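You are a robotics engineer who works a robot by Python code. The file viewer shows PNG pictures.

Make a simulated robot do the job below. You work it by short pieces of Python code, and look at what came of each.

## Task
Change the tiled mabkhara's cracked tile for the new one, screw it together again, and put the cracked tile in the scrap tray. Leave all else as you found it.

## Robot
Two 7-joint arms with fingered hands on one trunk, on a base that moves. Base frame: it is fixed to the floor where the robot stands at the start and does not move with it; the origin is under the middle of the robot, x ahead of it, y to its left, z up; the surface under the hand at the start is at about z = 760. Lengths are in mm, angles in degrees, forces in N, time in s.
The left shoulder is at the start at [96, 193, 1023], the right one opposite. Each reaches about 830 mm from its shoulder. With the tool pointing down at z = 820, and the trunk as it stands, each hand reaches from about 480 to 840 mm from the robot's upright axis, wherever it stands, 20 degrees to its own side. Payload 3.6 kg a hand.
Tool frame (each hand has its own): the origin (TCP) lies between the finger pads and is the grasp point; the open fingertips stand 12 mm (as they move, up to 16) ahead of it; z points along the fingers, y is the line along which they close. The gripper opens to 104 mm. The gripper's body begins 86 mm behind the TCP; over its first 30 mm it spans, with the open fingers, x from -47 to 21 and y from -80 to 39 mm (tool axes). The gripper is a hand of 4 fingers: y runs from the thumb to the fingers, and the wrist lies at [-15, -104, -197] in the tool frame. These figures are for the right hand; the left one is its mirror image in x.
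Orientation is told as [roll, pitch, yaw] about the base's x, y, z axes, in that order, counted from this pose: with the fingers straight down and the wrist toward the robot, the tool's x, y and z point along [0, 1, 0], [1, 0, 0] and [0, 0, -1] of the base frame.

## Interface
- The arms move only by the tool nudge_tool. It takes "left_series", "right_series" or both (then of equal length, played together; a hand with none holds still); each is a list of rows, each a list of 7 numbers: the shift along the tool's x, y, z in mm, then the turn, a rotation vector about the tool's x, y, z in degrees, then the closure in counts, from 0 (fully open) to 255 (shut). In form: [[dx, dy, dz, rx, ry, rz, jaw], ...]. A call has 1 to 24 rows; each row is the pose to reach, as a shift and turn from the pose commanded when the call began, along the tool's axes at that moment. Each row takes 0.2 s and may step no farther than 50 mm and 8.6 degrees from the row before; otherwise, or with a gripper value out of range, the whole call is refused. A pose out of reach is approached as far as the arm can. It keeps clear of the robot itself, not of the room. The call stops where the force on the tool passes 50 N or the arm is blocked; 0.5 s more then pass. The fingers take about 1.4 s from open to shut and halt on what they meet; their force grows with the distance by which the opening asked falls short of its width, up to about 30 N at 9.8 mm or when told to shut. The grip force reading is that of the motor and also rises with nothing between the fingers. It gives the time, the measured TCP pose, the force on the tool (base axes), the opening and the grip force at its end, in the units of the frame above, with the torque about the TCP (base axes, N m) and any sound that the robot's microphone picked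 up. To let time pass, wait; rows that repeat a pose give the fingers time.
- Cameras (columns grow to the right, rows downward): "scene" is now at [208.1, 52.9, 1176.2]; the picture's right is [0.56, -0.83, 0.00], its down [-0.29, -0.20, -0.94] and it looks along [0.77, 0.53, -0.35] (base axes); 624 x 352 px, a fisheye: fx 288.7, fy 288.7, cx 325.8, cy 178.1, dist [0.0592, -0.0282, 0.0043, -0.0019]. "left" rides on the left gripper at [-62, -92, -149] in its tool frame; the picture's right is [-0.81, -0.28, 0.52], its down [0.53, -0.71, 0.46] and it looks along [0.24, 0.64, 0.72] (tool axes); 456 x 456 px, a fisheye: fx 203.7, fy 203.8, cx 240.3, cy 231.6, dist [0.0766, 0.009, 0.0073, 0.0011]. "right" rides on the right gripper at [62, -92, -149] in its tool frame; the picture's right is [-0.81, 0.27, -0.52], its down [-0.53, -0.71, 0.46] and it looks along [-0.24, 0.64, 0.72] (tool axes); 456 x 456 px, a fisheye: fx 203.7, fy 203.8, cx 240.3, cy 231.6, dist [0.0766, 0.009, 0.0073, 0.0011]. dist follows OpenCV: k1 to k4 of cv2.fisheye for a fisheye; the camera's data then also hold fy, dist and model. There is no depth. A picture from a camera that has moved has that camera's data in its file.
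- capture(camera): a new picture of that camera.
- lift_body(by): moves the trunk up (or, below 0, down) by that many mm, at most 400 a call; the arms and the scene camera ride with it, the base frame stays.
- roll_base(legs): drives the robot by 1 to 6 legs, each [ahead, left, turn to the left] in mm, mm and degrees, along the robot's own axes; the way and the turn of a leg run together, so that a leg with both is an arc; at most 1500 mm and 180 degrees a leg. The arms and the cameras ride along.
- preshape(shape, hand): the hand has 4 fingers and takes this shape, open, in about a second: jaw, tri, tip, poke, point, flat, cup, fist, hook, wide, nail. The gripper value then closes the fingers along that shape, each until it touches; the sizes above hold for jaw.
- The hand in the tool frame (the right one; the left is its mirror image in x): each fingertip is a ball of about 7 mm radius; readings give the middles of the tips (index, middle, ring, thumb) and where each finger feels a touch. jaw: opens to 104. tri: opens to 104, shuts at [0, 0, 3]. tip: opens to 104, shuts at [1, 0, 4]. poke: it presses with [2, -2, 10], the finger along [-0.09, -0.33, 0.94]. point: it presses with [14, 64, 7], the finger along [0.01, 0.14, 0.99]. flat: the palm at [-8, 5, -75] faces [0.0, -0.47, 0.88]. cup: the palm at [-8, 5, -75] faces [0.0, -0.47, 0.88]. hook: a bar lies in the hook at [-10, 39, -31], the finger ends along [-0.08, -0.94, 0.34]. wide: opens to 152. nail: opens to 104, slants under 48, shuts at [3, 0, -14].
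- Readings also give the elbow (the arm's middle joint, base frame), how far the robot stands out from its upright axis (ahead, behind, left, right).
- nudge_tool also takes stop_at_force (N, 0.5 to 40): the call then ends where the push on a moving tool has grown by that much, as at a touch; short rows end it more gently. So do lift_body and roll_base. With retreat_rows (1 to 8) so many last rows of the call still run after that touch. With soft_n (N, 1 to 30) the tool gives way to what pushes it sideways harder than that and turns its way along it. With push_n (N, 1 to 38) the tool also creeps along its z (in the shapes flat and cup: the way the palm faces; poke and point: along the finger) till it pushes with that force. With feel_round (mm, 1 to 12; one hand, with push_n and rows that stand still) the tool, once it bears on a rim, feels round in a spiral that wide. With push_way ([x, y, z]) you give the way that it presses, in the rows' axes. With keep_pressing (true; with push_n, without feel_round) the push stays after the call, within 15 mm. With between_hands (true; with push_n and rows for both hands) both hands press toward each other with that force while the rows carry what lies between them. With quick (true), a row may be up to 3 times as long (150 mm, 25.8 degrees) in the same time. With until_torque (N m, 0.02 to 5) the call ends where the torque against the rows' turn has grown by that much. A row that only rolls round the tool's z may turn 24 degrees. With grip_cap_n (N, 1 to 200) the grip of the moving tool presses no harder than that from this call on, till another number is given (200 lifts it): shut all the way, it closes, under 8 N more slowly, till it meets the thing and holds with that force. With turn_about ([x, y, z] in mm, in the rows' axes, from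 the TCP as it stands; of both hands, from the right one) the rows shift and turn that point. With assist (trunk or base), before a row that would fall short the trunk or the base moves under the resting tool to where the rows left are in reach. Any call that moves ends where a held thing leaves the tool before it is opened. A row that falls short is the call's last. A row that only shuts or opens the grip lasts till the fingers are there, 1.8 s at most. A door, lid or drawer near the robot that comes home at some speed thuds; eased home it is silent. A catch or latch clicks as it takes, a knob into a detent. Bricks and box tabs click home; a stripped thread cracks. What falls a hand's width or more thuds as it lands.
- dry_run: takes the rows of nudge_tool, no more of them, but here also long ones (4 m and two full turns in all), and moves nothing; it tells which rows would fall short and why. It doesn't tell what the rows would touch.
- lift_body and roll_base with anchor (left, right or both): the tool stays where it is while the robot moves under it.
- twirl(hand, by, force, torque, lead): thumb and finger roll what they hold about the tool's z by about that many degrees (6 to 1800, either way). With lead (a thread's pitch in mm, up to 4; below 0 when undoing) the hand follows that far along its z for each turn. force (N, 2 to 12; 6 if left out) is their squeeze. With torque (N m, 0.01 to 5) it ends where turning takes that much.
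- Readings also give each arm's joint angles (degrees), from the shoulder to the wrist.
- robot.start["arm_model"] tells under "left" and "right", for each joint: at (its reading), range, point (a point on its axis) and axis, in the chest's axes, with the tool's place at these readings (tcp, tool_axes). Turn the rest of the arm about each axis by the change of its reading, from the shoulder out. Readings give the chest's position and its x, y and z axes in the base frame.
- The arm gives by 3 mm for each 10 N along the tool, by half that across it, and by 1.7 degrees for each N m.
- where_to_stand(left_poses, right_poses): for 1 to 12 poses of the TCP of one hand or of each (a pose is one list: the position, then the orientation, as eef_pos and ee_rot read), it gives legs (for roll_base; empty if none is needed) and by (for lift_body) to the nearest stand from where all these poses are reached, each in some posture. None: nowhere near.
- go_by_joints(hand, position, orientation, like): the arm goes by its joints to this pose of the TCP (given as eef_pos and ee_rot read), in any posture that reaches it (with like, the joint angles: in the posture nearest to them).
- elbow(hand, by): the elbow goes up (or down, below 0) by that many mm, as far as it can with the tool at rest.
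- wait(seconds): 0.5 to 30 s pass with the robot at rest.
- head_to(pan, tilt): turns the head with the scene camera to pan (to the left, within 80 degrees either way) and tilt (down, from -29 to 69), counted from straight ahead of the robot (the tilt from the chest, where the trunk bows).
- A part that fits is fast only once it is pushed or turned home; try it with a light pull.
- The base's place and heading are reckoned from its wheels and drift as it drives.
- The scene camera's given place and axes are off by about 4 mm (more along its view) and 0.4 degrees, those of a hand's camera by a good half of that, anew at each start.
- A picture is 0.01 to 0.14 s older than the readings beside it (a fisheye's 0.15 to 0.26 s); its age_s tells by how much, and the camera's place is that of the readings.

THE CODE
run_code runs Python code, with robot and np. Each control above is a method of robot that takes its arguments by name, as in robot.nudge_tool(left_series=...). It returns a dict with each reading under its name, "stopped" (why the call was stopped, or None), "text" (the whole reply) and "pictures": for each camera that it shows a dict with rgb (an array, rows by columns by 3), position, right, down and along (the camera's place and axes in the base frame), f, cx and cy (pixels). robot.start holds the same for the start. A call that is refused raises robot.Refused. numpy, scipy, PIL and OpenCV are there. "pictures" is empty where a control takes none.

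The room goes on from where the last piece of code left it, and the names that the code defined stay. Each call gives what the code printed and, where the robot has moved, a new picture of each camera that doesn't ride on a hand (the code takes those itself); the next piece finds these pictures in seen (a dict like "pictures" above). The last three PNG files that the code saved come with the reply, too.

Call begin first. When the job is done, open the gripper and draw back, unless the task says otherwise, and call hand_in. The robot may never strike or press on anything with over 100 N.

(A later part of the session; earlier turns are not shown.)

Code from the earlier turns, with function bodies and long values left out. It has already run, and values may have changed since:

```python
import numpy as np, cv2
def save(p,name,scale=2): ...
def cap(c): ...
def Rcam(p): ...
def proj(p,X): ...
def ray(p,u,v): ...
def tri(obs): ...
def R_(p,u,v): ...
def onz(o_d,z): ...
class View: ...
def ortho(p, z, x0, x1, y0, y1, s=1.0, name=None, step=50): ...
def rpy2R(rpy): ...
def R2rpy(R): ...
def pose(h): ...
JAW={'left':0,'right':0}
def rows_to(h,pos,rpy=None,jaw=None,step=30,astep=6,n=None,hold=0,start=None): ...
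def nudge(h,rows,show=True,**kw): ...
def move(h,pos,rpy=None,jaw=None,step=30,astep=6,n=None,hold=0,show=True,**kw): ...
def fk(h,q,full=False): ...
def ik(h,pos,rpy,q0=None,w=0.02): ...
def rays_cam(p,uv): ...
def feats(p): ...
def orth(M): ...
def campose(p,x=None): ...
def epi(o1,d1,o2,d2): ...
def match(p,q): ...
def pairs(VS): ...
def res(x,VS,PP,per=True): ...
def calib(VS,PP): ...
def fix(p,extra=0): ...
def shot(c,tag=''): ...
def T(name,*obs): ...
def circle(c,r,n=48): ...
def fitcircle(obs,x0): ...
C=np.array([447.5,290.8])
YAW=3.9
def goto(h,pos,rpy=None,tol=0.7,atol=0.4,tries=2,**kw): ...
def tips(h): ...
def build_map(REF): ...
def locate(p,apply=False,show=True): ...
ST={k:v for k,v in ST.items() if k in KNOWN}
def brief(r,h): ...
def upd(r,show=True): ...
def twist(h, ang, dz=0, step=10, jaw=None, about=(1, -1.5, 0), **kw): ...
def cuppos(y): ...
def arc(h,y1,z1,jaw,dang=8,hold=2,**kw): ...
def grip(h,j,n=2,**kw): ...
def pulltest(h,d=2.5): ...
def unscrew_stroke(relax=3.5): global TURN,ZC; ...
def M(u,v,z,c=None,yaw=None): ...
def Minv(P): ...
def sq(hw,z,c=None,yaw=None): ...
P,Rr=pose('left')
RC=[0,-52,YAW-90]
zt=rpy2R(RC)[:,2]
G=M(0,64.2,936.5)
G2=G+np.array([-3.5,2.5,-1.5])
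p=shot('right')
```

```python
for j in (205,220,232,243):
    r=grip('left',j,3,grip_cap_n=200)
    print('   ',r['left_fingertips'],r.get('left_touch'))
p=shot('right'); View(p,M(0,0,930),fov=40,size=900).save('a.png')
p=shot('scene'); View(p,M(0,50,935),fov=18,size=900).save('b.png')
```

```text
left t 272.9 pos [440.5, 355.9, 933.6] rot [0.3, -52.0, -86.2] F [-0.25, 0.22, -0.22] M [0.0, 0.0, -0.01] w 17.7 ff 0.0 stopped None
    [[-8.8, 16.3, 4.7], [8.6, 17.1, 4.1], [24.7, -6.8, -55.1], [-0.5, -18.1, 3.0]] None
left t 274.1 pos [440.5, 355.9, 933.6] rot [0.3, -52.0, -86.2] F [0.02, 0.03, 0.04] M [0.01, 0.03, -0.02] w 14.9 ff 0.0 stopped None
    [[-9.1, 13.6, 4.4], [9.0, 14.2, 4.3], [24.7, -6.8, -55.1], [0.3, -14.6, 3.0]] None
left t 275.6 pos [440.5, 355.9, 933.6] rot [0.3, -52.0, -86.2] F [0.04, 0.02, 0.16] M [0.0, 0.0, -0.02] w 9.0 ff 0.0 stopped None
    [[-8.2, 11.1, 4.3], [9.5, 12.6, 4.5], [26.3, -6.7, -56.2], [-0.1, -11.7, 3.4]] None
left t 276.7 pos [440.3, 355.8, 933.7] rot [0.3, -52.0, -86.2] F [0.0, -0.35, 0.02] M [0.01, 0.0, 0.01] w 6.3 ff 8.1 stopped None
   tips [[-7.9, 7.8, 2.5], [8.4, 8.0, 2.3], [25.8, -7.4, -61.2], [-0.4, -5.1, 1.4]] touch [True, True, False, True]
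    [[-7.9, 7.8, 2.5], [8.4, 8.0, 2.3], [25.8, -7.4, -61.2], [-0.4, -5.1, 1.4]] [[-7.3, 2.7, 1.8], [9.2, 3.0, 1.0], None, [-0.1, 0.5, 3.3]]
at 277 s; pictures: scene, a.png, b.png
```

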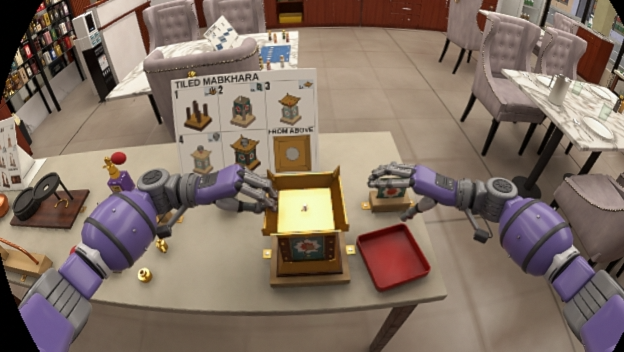

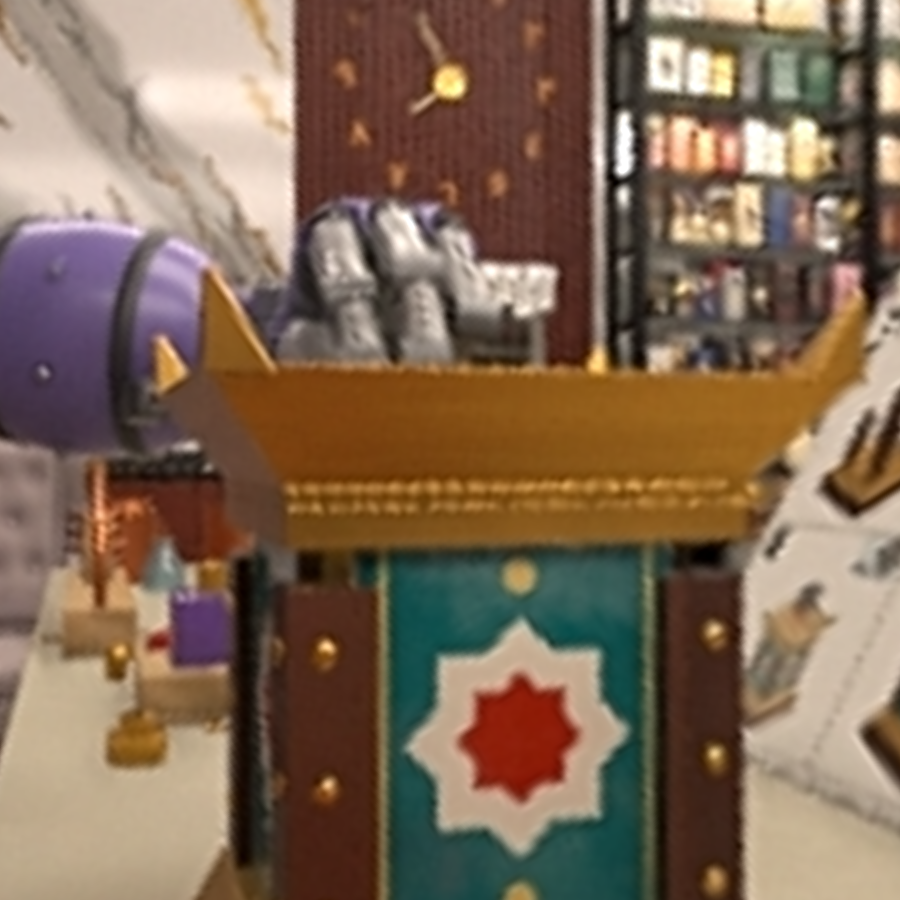

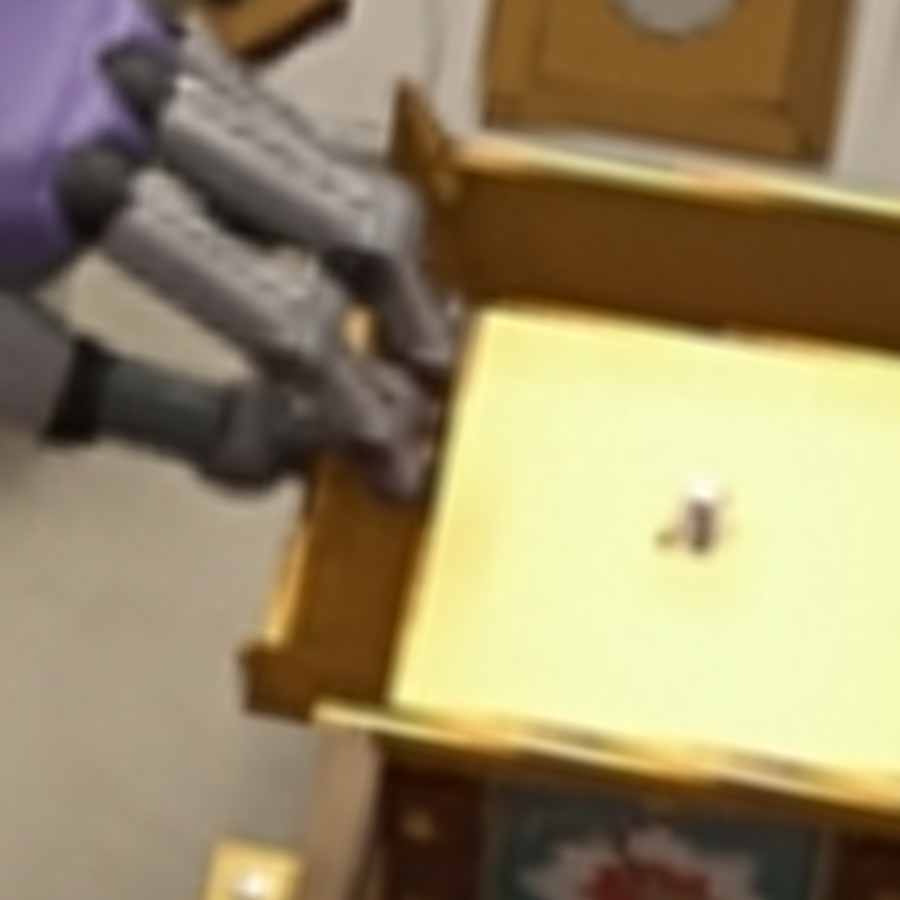

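```python
def shift(h,d,n=1,hold=2,jaw=None,drot=None,about=None,show=True,**kw):
    # d: shift in base axes; drot: rotation vector in base axes (deg); about: base point
    P,Rr=pose(h); dl=Rr.T@np.array(d,float); rv=np.zeros(3) if drot is None else Rr.T@np.array(drot,float)
    j=JAW[h] if jaw is None else jaw
    rows=[[*map(float,dl*i/n),*map(float,rv*i/n),j] for i in range(1,n+1)]
    if about is not None: kw['turn_about']=list(map(float,Rr.T@(np.array(about)-P)))
    return nudge(h,rows+[rows[-1]]*hold,show,**kw)
r=grip('left',255,4); CROWN_GRIP=dict(ST)
CL_ON=shot('left'); CR_ON=shot('right'); CS_ON=shot('scene')
r=shift('left',[0,0,5],n=5,hold=3,stop_at_force=8)
p=shot('right'); View(p,M(0,0,930),fov=40,size=900).save('a.png')
p=shot('left'); View(p,M(0,50,930),fov=55,size=900).save('c.png')
```

```text
left t 277.9 pos [440.3, 356.0, 933.6] rot [0.2, -52.0, -86.0] F [0.46, -0.33, 0.34] M [0.02, -0.02, 0.01] w 2.1 ff 30.0 stopped None
   tips [[-10.6, 6.9, 3.1], [7.4, 6.7, 3.3], [25.4, -4.1, -66.0], [0.0, -4.1, 0.7]] touch [True, True, False, True]
left t 279.7 pos [440.6, 356.2, 937.8] rot [0.3, -52.0, -86.1] F [0.35, -2.56, -1.78] M [0.03, 0.03, -0.02] w 2.1 ff 30.5 stopped None
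   tips [[-10.6, 6.8, 3.1], [7.4, 6.7, 3.3], [25.4, -4.1, -66.0], [-0.9, -4.3, 0.3]] touch [True, True, False, True]
at 280 s; pictures: scene, a.png, c.png
```

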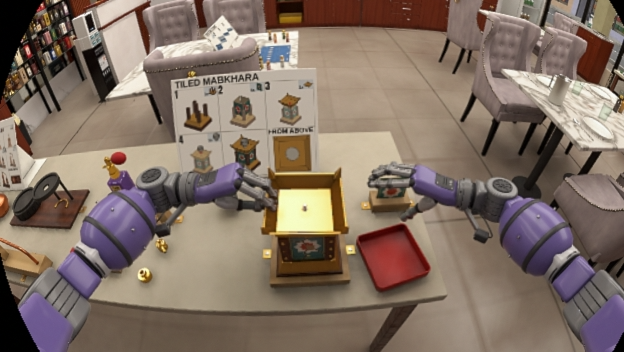

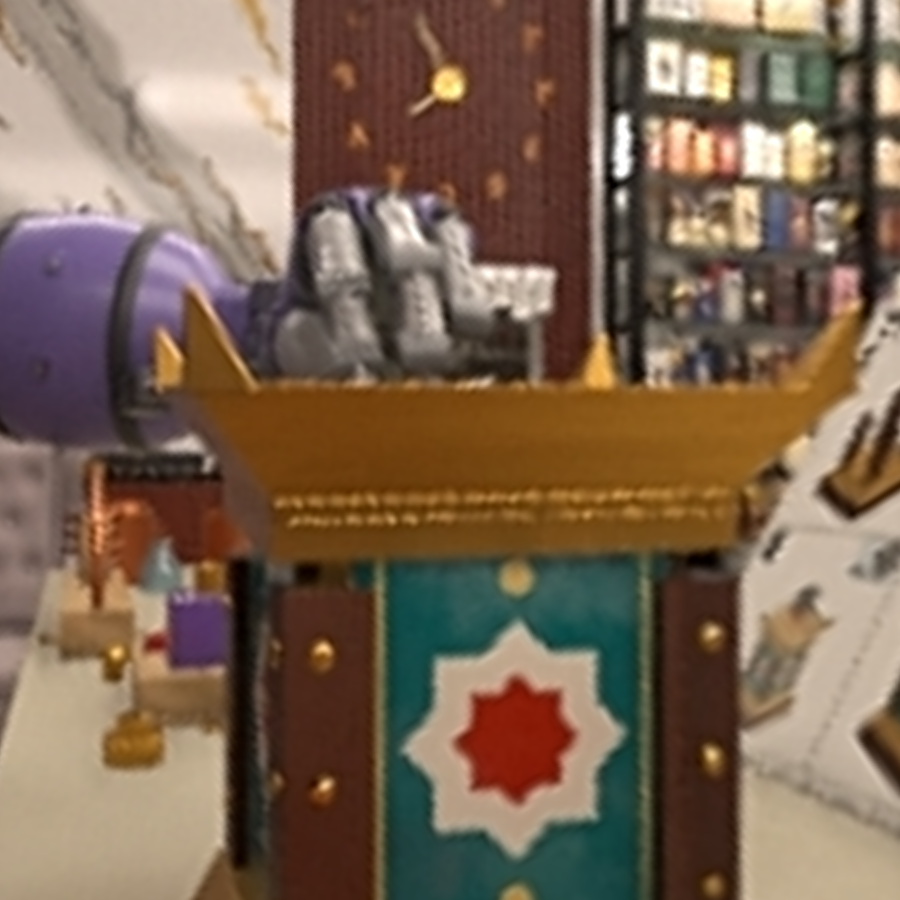

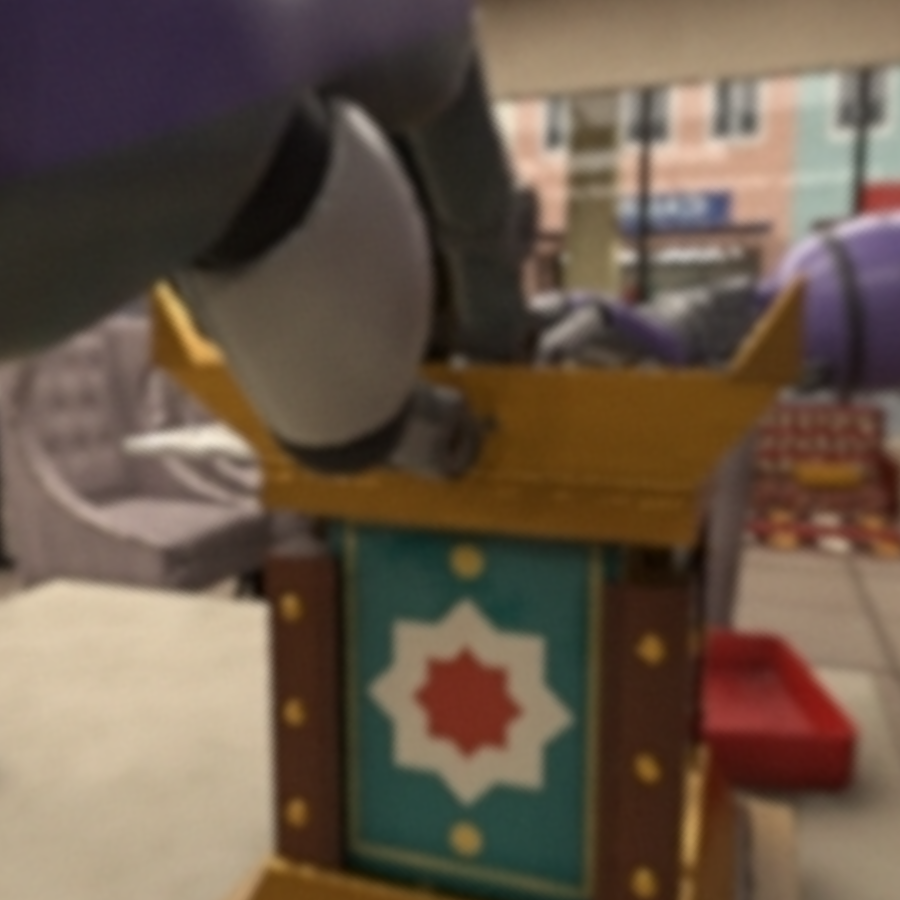

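```python
ux=np.array([np.cos(np.radians(YAW)),np.sin(np.radians(YAW)),0]); uy=np.array([-ux[1],ux[0],0]); uz=np.array([0,0,1.])
def pinchpt(h='left'):
    P,Rr=pose(h); return P+Rr@np.array([0,1.3,2])
r=shift('left',[0,0,0],n=6,hold=3,drot=-7*ux,about=pinchpt(),stop_at_force=8); print(r.get('left_touch'))
p=shot('right'); View(p,M(0,0,930),fov=40,size=900).save('a.png')
p=shot('left'); View(p,M(0,50,930),fov=55,size=900).save('c.png')
```

```text
left t 281.7 pos [440.9, 356.2, 937.8] rot [0.1, -58.8, -86.0] F [-0.16, -0.16, -1.79] M [0.09, -0.01, -0.02] w 2.1 ff 29.9 stopped None
   tips [[-10.6, 6.8, 3.1], [8.4, 7.4, 3.1], [25.4, -4.1, -66.0], [-0.9, -4.3, 0.3]] touch [True, True, False, True]
[[-9.5, 4.5, 2.9], [8.2, 3.8, 0.5], None, [-1.2, 0.9, 3.4]]
at 282 s; pictures: scene, a.png, c.png
```

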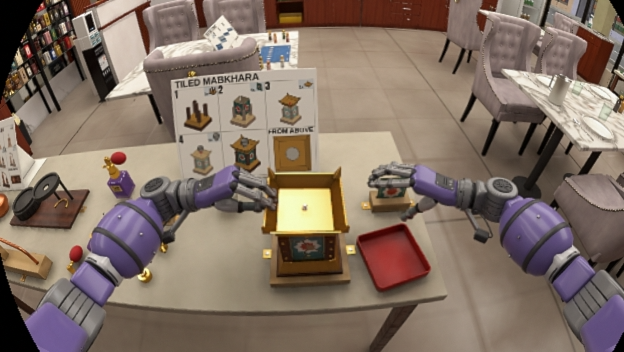

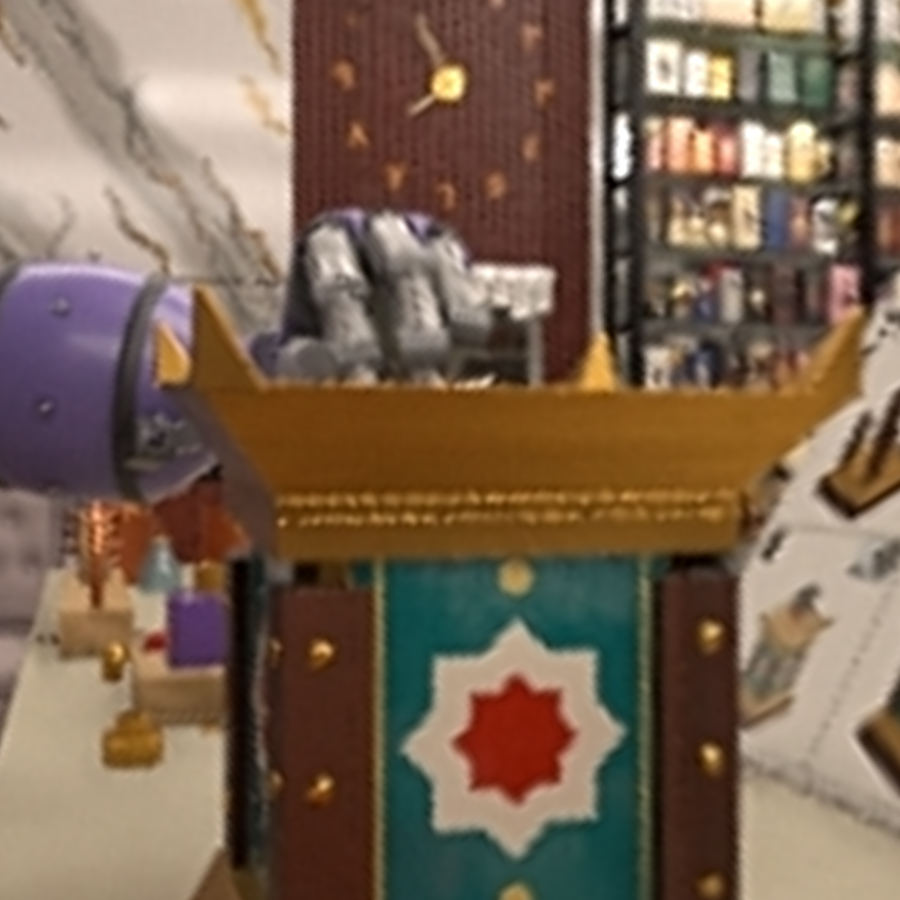

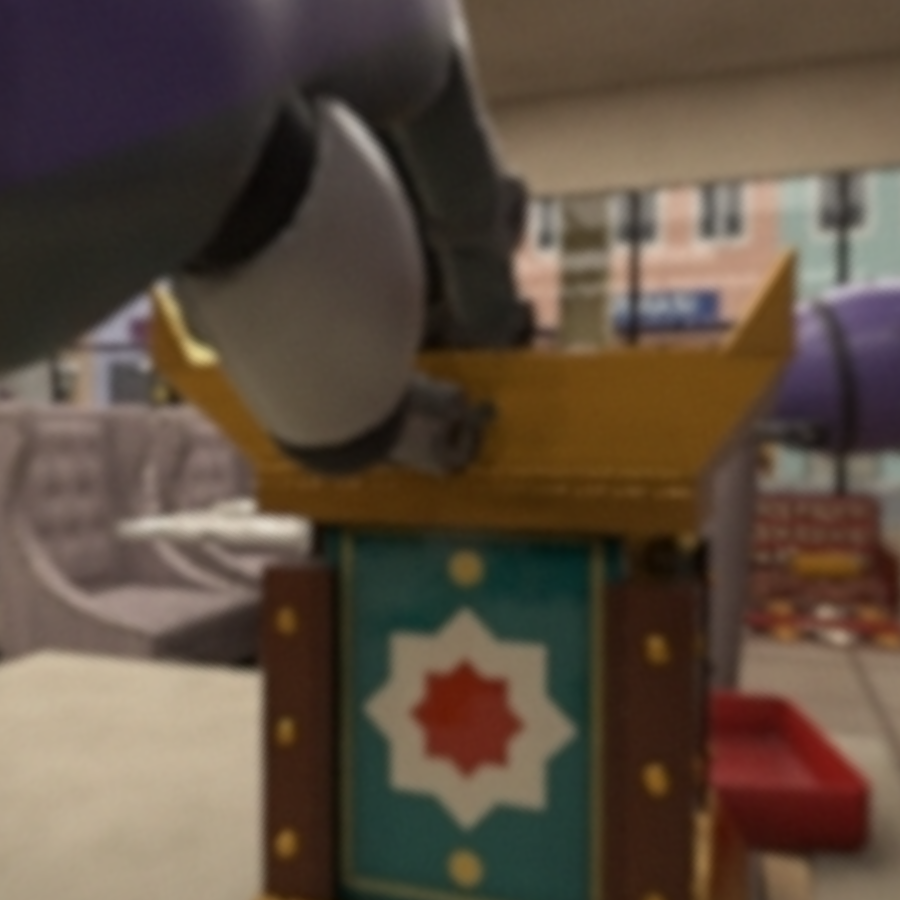

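```python
r=shift('left',[0,0,0],n=6,hold=3,drot=-6*ux,about=pinchpt(),stop_at_force=8); print(r.get('left_touch'),r['left_joint angles'],r['left_elbow'])
p=shot('right'); View(p,M(0,0,930),fov=40,size=900).save('a.png')
p=shot('left'); View(p,M(0,50,930),fov=55,size=900).save('c.png')
```

```text
left t 283.7 pos [440.8, 356.6, 937.6] rot [-0.1, -64.8, -85.8] F [-0.04, -0.31, -1.93] M [0.1, 0.0, 0.0] w 2.2 ff 29.9 stopped None
   tips [[-8.3, 6.7, 3.7], [9.0, 8.4, 3.2], [25.4, -4.1, -66.0], [-0.9, -4.3, 0.3]] touch [True, True, False, True]
[[-8.8, 3.8, -0.3], [8.6, 3.8, 1.9], None, [-0.6, 0.4, 2.8]] [51.9, 31.5, -28.0, 64.5, 142.8, -80.4, -100.3] [156.1, 596.5, 989.1]
at 284 s; pictures: scene, a.png, c.png
```

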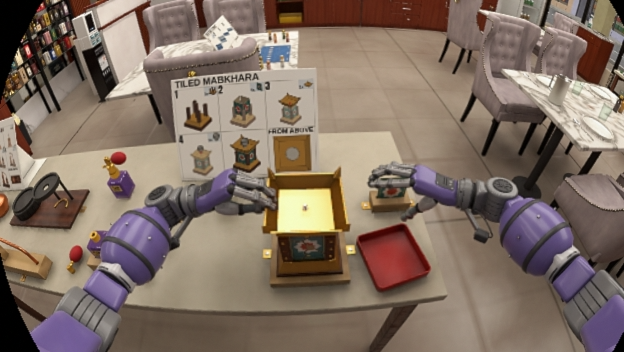

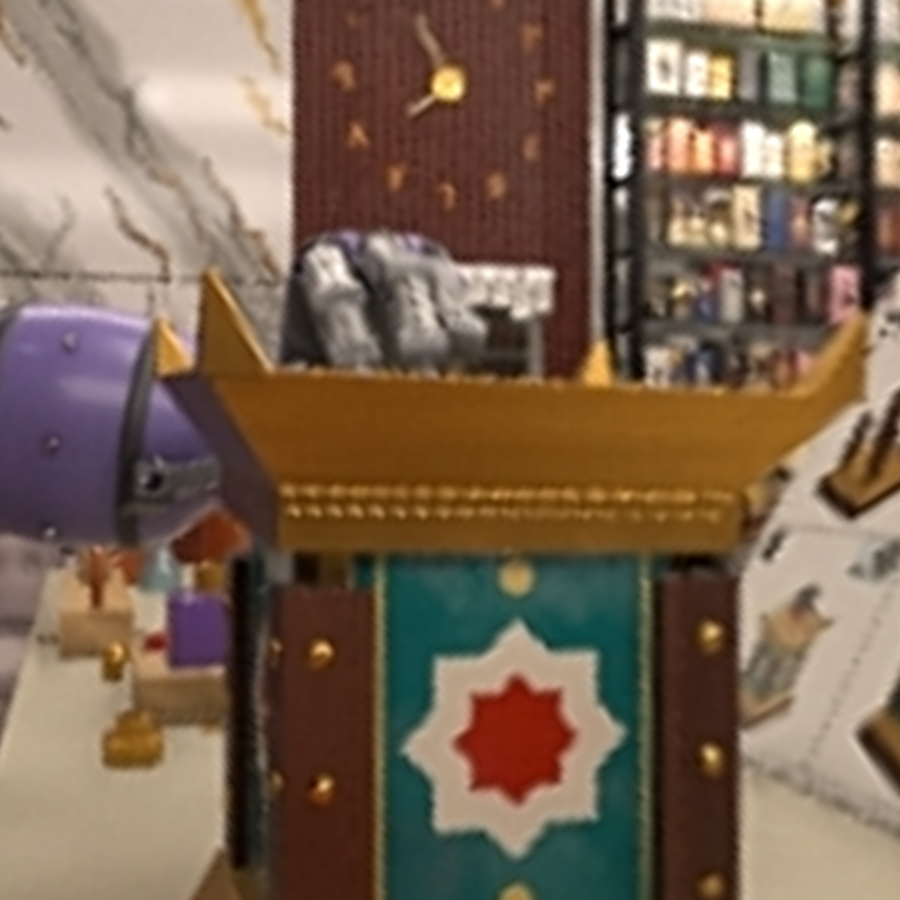

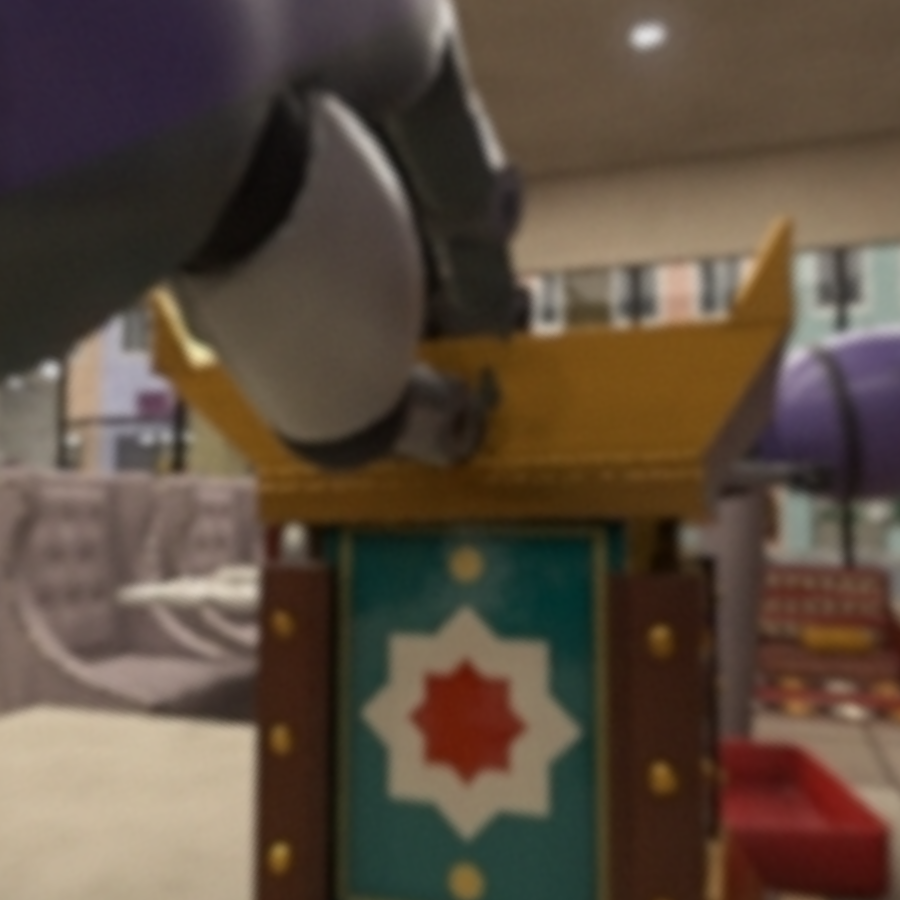

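```python
r=shift('left',[0,0,2],n=5,hold=3,drot=-3*ux-1.6*uy,about=pinchpt(),stop_at_force=6); print(r.get('left_touch'))
p=shot('right'); View(p,M(0,0,930),fov=40,size=900).save('a.png')
p=shot('left'); View(p,M(0,50,930),fov=55,size=900).save('c.png')
```

```text
left t 285.6 pos [441.1, 356.9, 938.8] rot [4.4, -67.7, -90.0] F [-0.01, -0.61, -2.44] M [0.17, 0.01, 0.0] w 2.5 ff 31.0 stopped None
   tips [[-6.5, 7.9, 2.9], [9.2, 6.9, 2.8], [25.4, -4.1, -66.0], [-0.9, -4.3, 0.3]] touch [True, True, False, True]
[[-7.5, 4.9, 0.9], [8.8, 4.1, 1.6], None, [-1.2, 0.2, 3.6]]
at 286 s; pictures: scene, a.png, c.png
```

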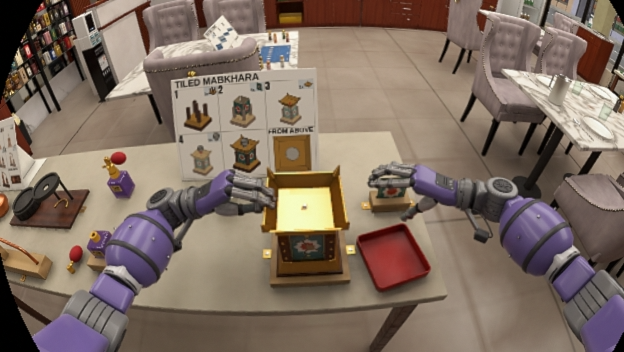

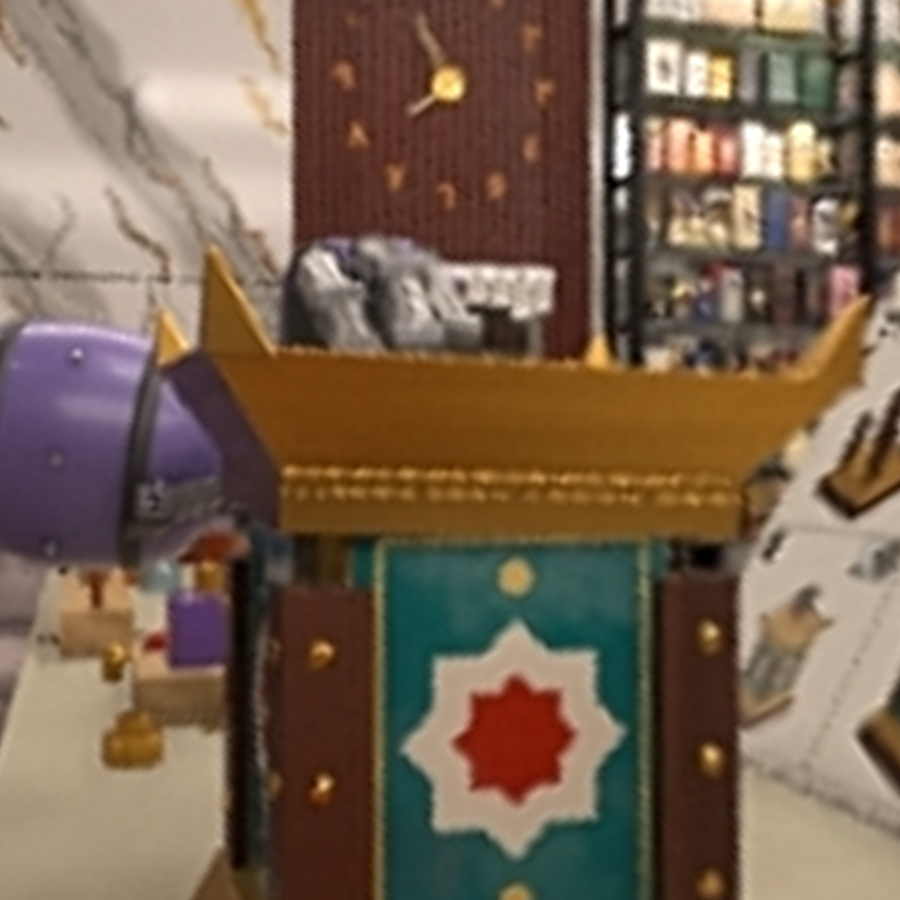

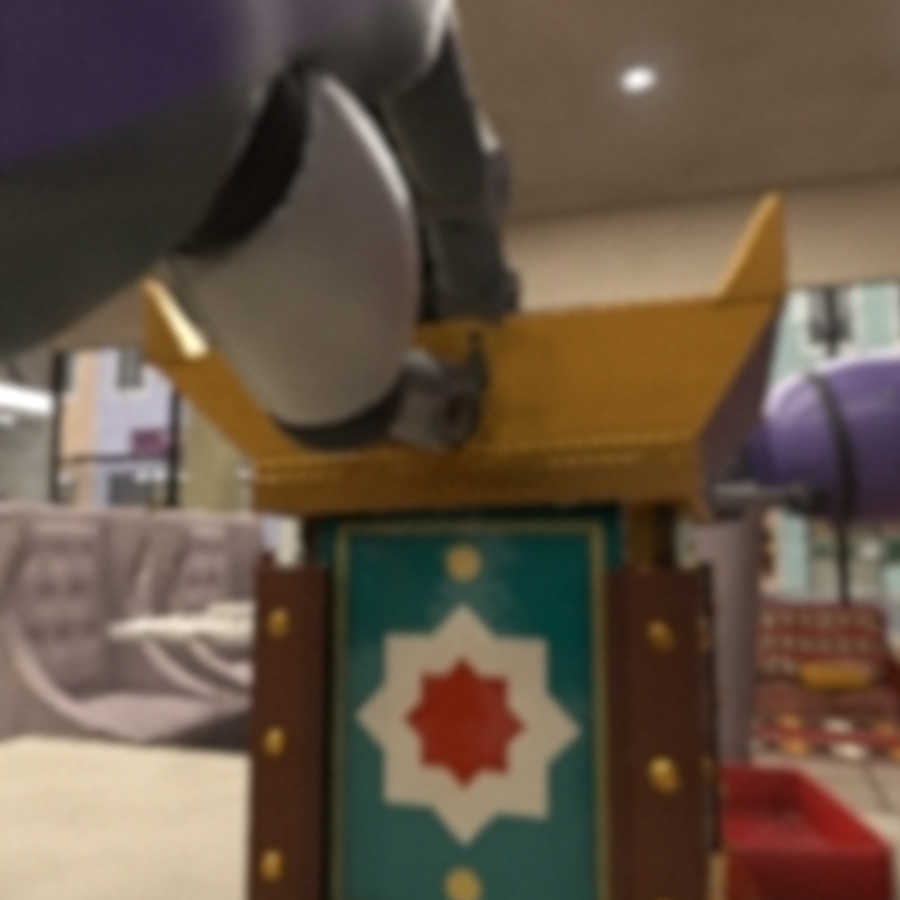

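```python
r=shift('left',[0,0,5],n=5,hold=3,drot=-1*ux,about=pinchpt(),stop_at_force=5); print(r.get('left_touch'))
p=shot('right'); View(p,M(0,0,930),fov=40,size=900).save('a.png')
p=shot('scene'); View(p,M(0,20,935),fov=22,size=900).save('b.png')
```

```text
left t 287.4 pos [439.9, 358.0, 944.1] rot [4.1, -68.6, -89.8] F [0.01, 0.08, -2.29] M [0.15, 0.01, 0.0] w 2.1 ff 30.4 stopped None
   tips [[-6.5, 7.9, 2.9], [8.0, 7.3, 2.8], [25.4, -4.1, -66.0], [-0.9, -4.3, 0.3]] touch [True, True, False, True]
[[-7.1, 5.1, 1.7], [7.8, 3.1, 2.4], None, [-0.7, 0.1, 2.8]]
at 287 s; pictures: scene, a.png, b.png
```

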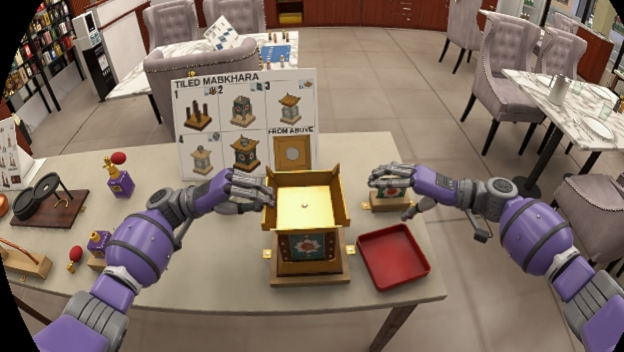

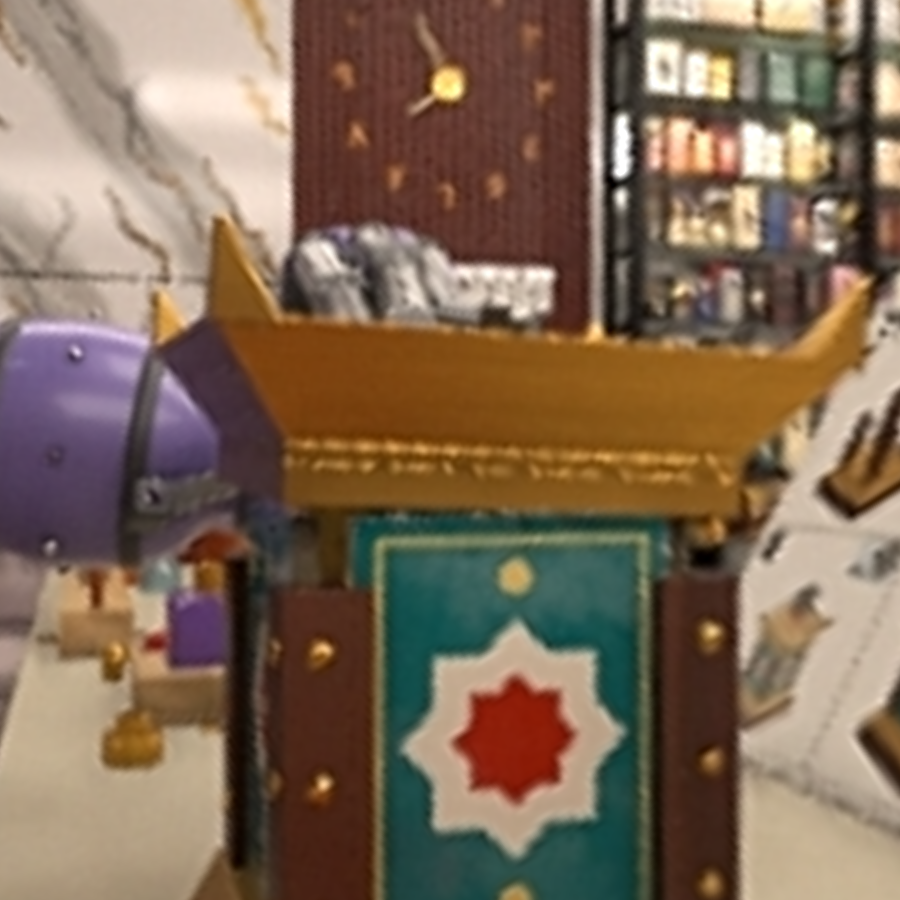

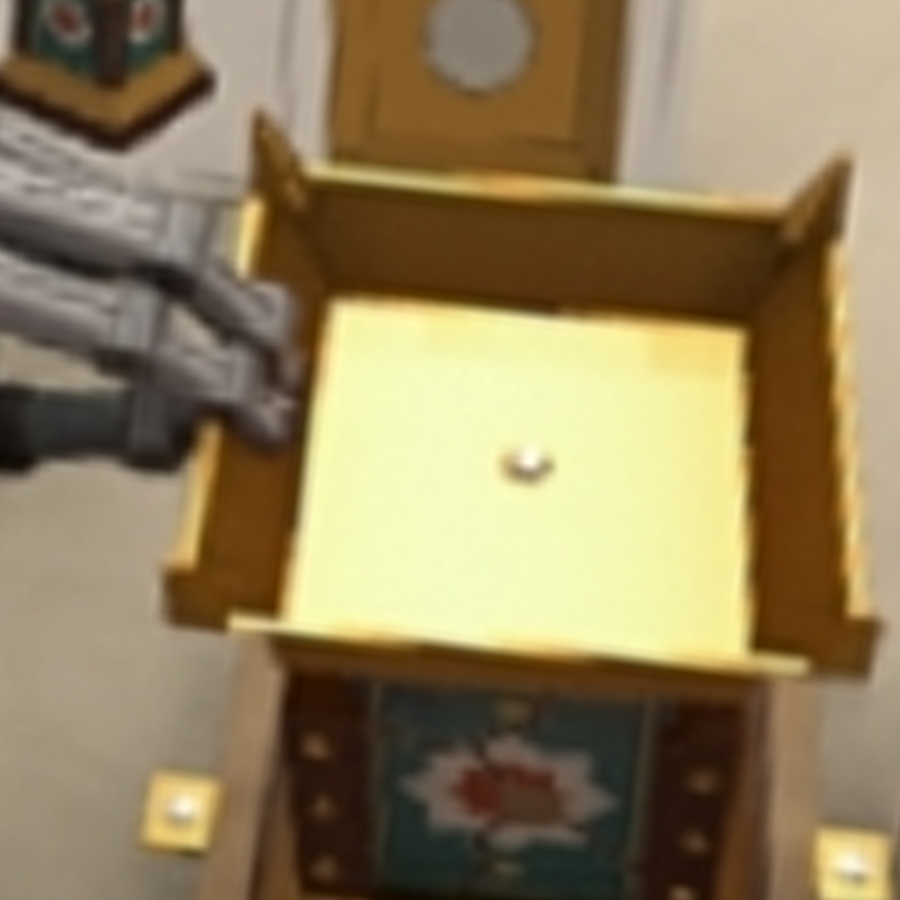

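```python
r=shift('left',[0,0,14],n=7,hold=3,stop_at_force=5); print(r.get('left_touch'))
CROWN_UP=dict(ST)
p1=shot('right'); View(p1,M(0,0,940),fov=40,size=900).save('a.png')
r=upd(robot.wait(seconds=6),False); brief(r,'left')
p2=shot('right'); View(p2,M(0,0,940),fov=40,size=900).save('b.png')
```

```text
left t 289.6 pos [440.5, 357.3, 958.8] rot [4.0, -68.8, -89.6] F [-0.29, 0.03, -2.4] M [0.12, -0.03, -0.01] w 2.9 ff 30.2 stopped None
   tips [[-6.5, 7.9, 2.9], [8.4, 7.2, 2.8], [25.4, -4.1, -66.0], [0.2, -4.1, 0.9]] touch [True, True, False, True]
[[-7.3, 5.4, 1.7], [8.6, 3.8, 0.9], None, [-0.3, 0.1, 3.0]]
left t 295.6 pos [440.5, 357.2, 958.8] rot [4.0, -68.8, -89.6] F [0.06, -0.03, -2.36] M [0.18, 0.03, 0.02] w 2.9 ff 30.2 stopped None
   tips [[-6.9, 7.3, 2.7], [8.4, 7.2, 2.8], [25.4, -4.1, -66.0], [0.2, -4.1, 0.9]] touch [True, True, False, True]
at 296 s; pictures: scene, a.png, b.png
```

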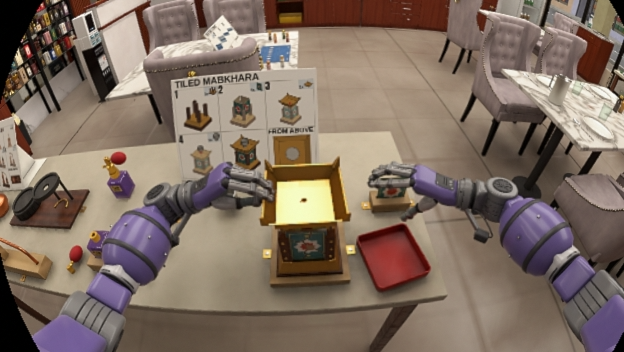

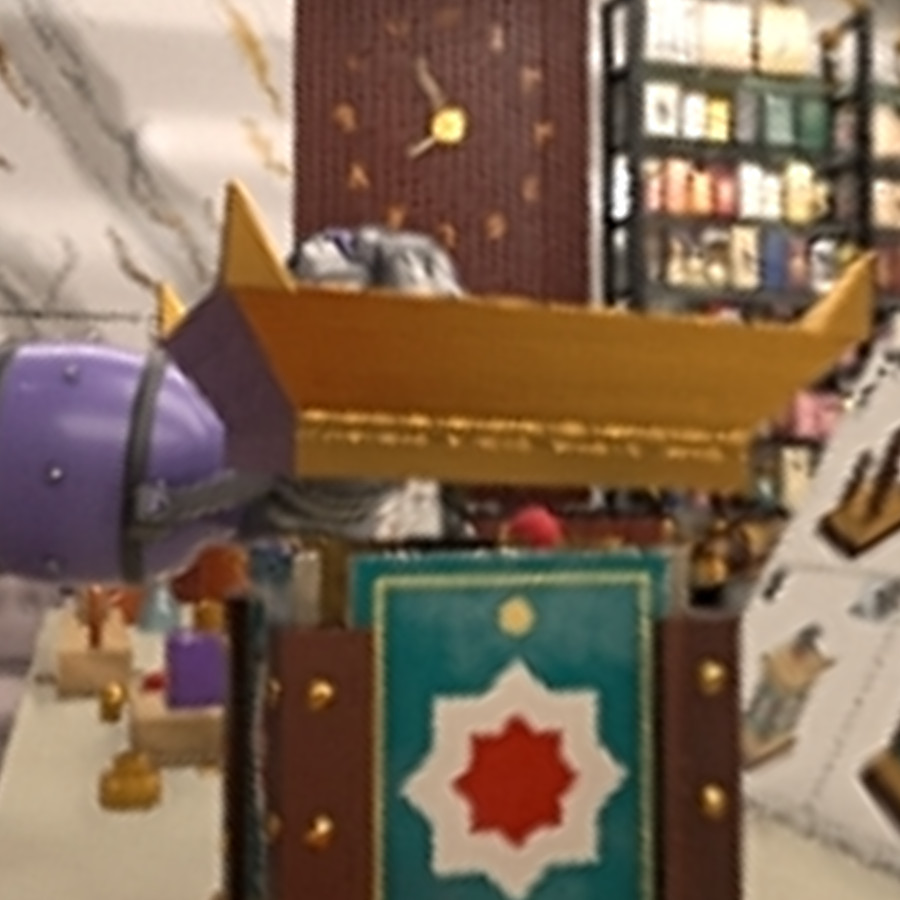

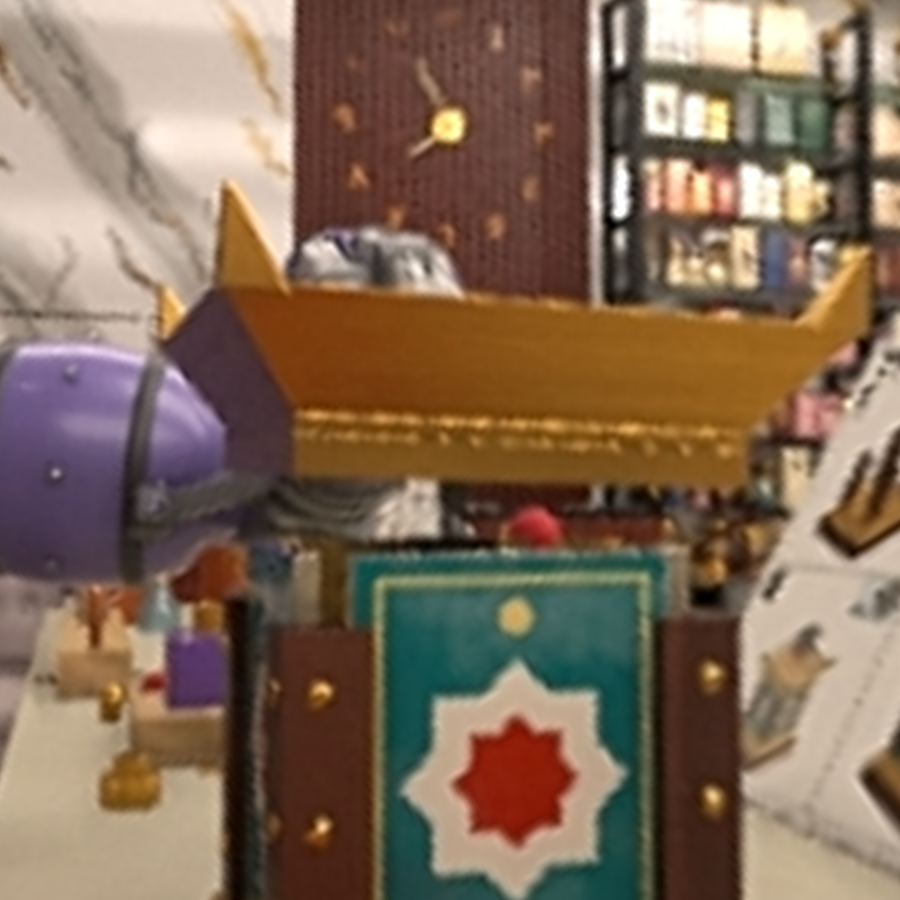

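```python
r=shift('left',[0,0,20],n=6,hold=1,stop_at_force=5)
CROWN_HOVER=dict(ST); CH_R=shot('right'); CH_S=shot('scene'); CH_L=shot('left')
P,Rr=pose('left'); rows=[]
for i in range(1,21):
    s=0.5-0.5*np.cos(np.pi*i/20); rows.append([*map(float,Rr.T@(np.array([-10,185,0.])*s)),0,0,0,255])
print(robot.dry_run(left_series=rows)['text'])
r=nudge('left',rows+[rows[-1]]*2); print(r['left_joint angles'],r['left_elbow'])
p=shot('scene'); locate(p,True); SOPEN=p; vs=View(p,M(0,0,880),fov=22,size=1000).save('a.png')
p=shot('right'); View(p,M(0,0,900),fov=40,size=900).save('b.png')
```

```text
left t 297.5 pos [441.7, 358.8, 978.3] rot [4.0, -68.8, -89.6] F [0.2, -0.7, -2.6] M [0.16, 0.05, 0.0] w 2.9 ff 30.1 stopped None
   tips [[-6.9, 7.3, 2.7], [8.4, 7.2, 2.8], [25.4, -4.1, -66.0], [0.2, -4.1, 0.9]] touch [True, True, False, True]
every row is in reach
left fingertips at the last pose, as now bent (base frame): [[424.0, 537.0, 984.0], [440.0, 538.0, 984.0], [451.0, 607.0, 999.0], [431.0, 543.0, 974.0]]
left t 302.0 pos [431.4, 542.4, 978.2] rot [4.2, -69.0, -89.8] F [-0.29, 0.18, -2.19] M [0.14, 0.04, -0.01] w 3.2 ff 30.2 stopped None
   tips [[-6.9, 7.3, 2.7], [10.2, 7.2, 3.3], [25.4, -4.1, -66.0], [0.2, -4.1, 0.9]] touch [True, True, False, True]
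[64.7, 37.2, -15.1, 30.7, 140.4, -114.7, -100.5] [191.3, 627.4, 1046.2]
scene n 407 inl 327 near 224 med 0.25 dpos [-0.  -0.1  0.2] drot [-0.02, -0.02, -0.08] true-read TCP None
at 302 s; pictures: scene, a.png, b.png
```

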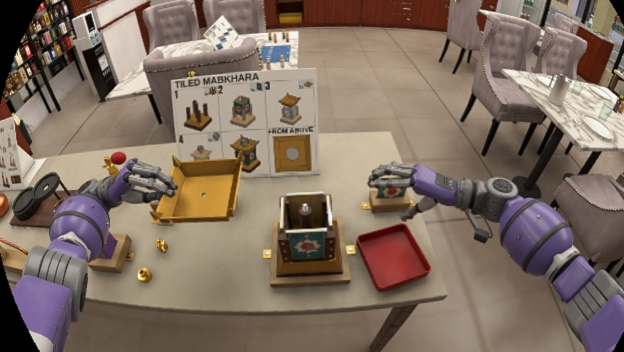

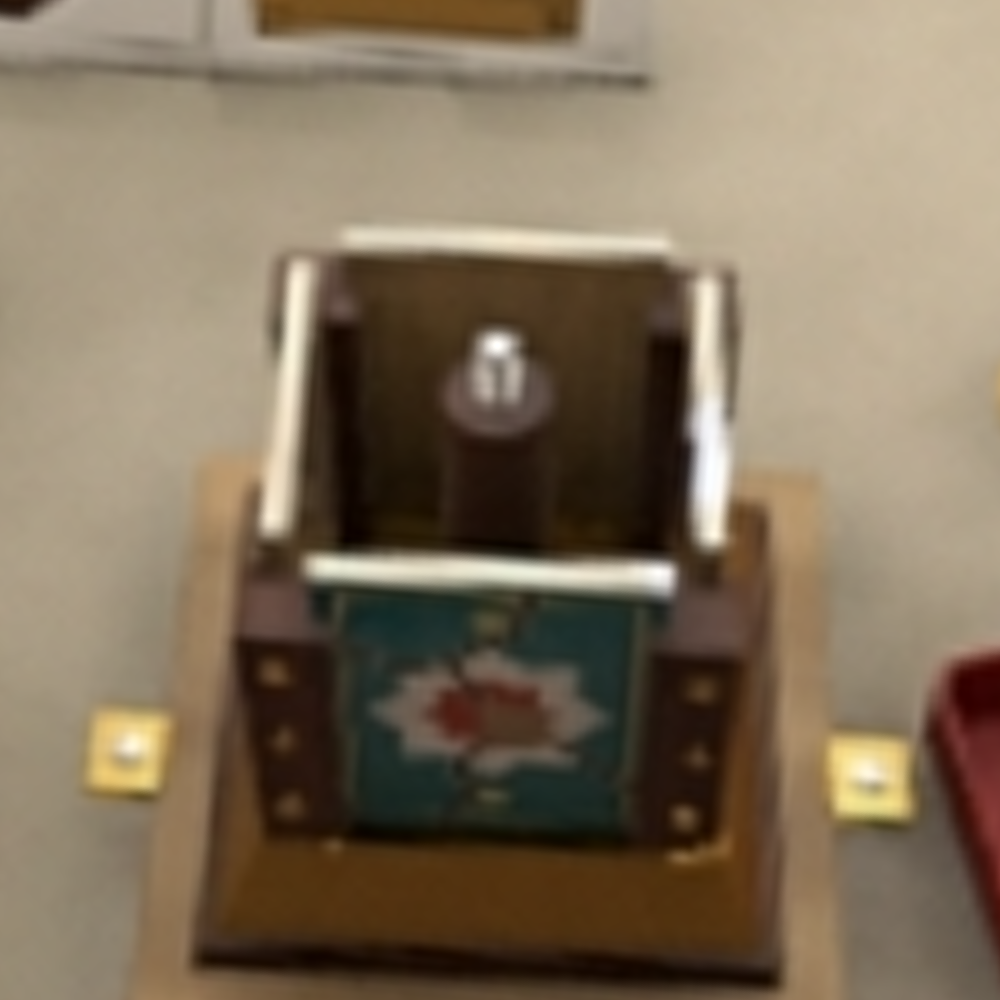

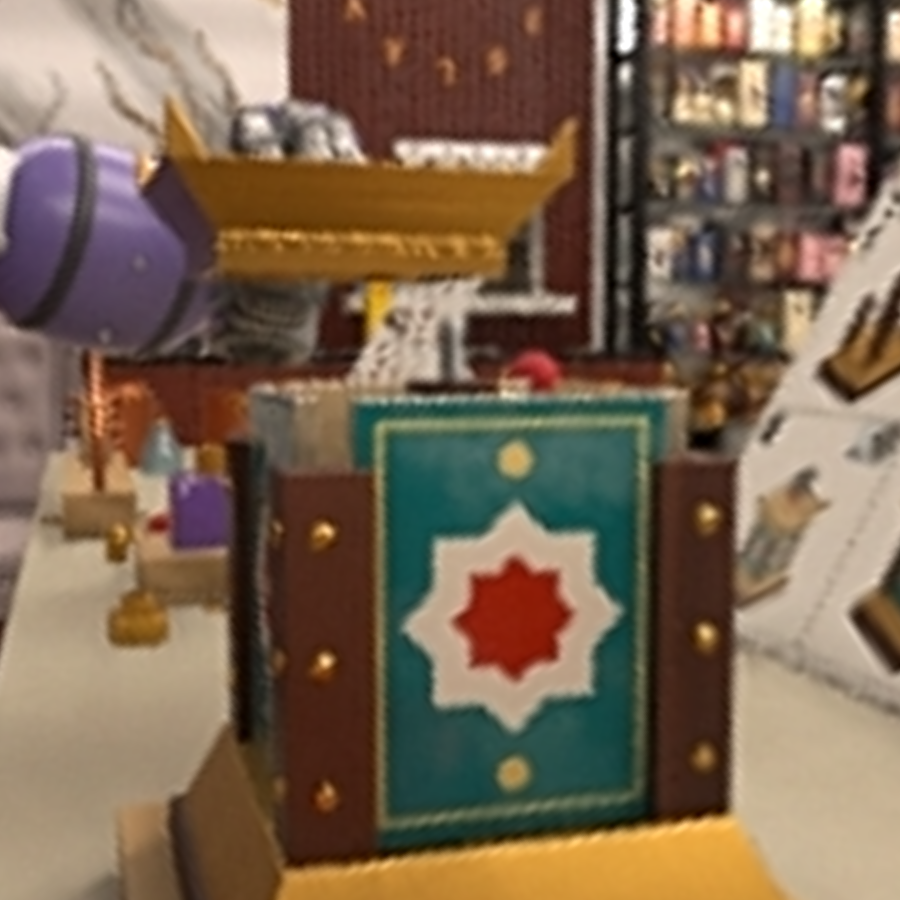

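```python
P,Rr=pose('left')
r=shift('left',[0,0,0],n=12,hold=1,drot=[0,0,16],about=P+np.array([5,-65,0])); print(r['left_joint angles'])
goto('right',[480,90,990],[0,-30,50],tries=0)
r=upd(robot.preshape(shape='tri',hand='right'),False); JAW['right']=0
goto('right',[520,60,940],[0,0,4],tries=0,jaw=0)
NT1=shot('right'); locate(NT1,True); n1=View(NT1,[595,90,830],fov=40,size=900).save('a.png')
goto('right',[400,170,1000],[0,0,4],tries=0)
OT1=shot('right'); locate(OT1,True); o1=View(OT1,M(-20,0,900),fov=40,size=900).save('b.png')
p=shot('scene'); locate(p,True); SN=p; n2=View(p,[595,90,820],fov=14,size=900).save('c.png')
brief(ST,'left')
```

```text
left t 304.9 pos [413.3, 538.5, 978.8] rot [3.8, -69.4, -73.5] F [0.1, -0.4, -3.1] M [0.13, 0.04, 0.0] w 3.2 ff 30.5 stopped None
   tips [[-6.9, 7.3, 2.7], [10.2, 7.2, 3.3], [25.4, -4.1, -66.0], [0.6, -3.9, 0.9]] touch [True, True, False, True]
[36.0, 40.0, 3.8, 67.0, 144.1, -89.1, -95.1]
right t 306.6 pos [477.6, 89.6, 989.9] rot [0.2, -29.8, 49.9] F [0.1, -0.1, 0.9] M [0.0, -0.01, -0.01] w 103.9 ff 0.1 stopped None
right t 310.0 pos [521.1, 60.5, 939.9] rot [0.2, -0.2, 3.9] F [0.4, -0.2, 0.3] M [0.02, 0.0, -0.02] w 102.2 ff 0.0 stopped None
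right n 303 inl 230 near 134 med 0.41 dpos [-2.   0.3 -0.3] drot [0.2, -0.24, 0.48] true-read TCP [-0.9  1.7 -0.1]
right t 311.8 pos [400.3, 169.7, 999.9] rot [-0.5, 0.0, 3.9] F [0.1, 0.3, -0.8] M [0.0, 0.02, -0.03] w 102.2 ff 0.0 stopped None
right n 455 inl 390 near 271 med 0.23 dpos [-0.1  0.8 -1.8] drot [0.16, -0.33, 0.02] true-read TCP [ 0.8  1.3 -1.4]
scene n 404 inl 333 near 229 med 0.24 dpos [0.2 0.7 0.4] drot [-0.02, -0.01, -0.08] true-read TCP None
left t 311.8 pos [413.2, 538.0, 978.8] rot [3.9, -69.4, -73.6] F [1.0, -0.2, -2.2] M [0.14, 0.07, -0.01] w 3.1 ff 30.1 stopped None
   tips [[-7.9, 7.2, 3.8], [8.4, 7.5, 2.8], [25.4, -4.1, -66.0], [-0.5, -3.5, 1.2]] touch [True, True, False, True]
at 312 s; pictures: scene, a.png, b.png, c.png
```

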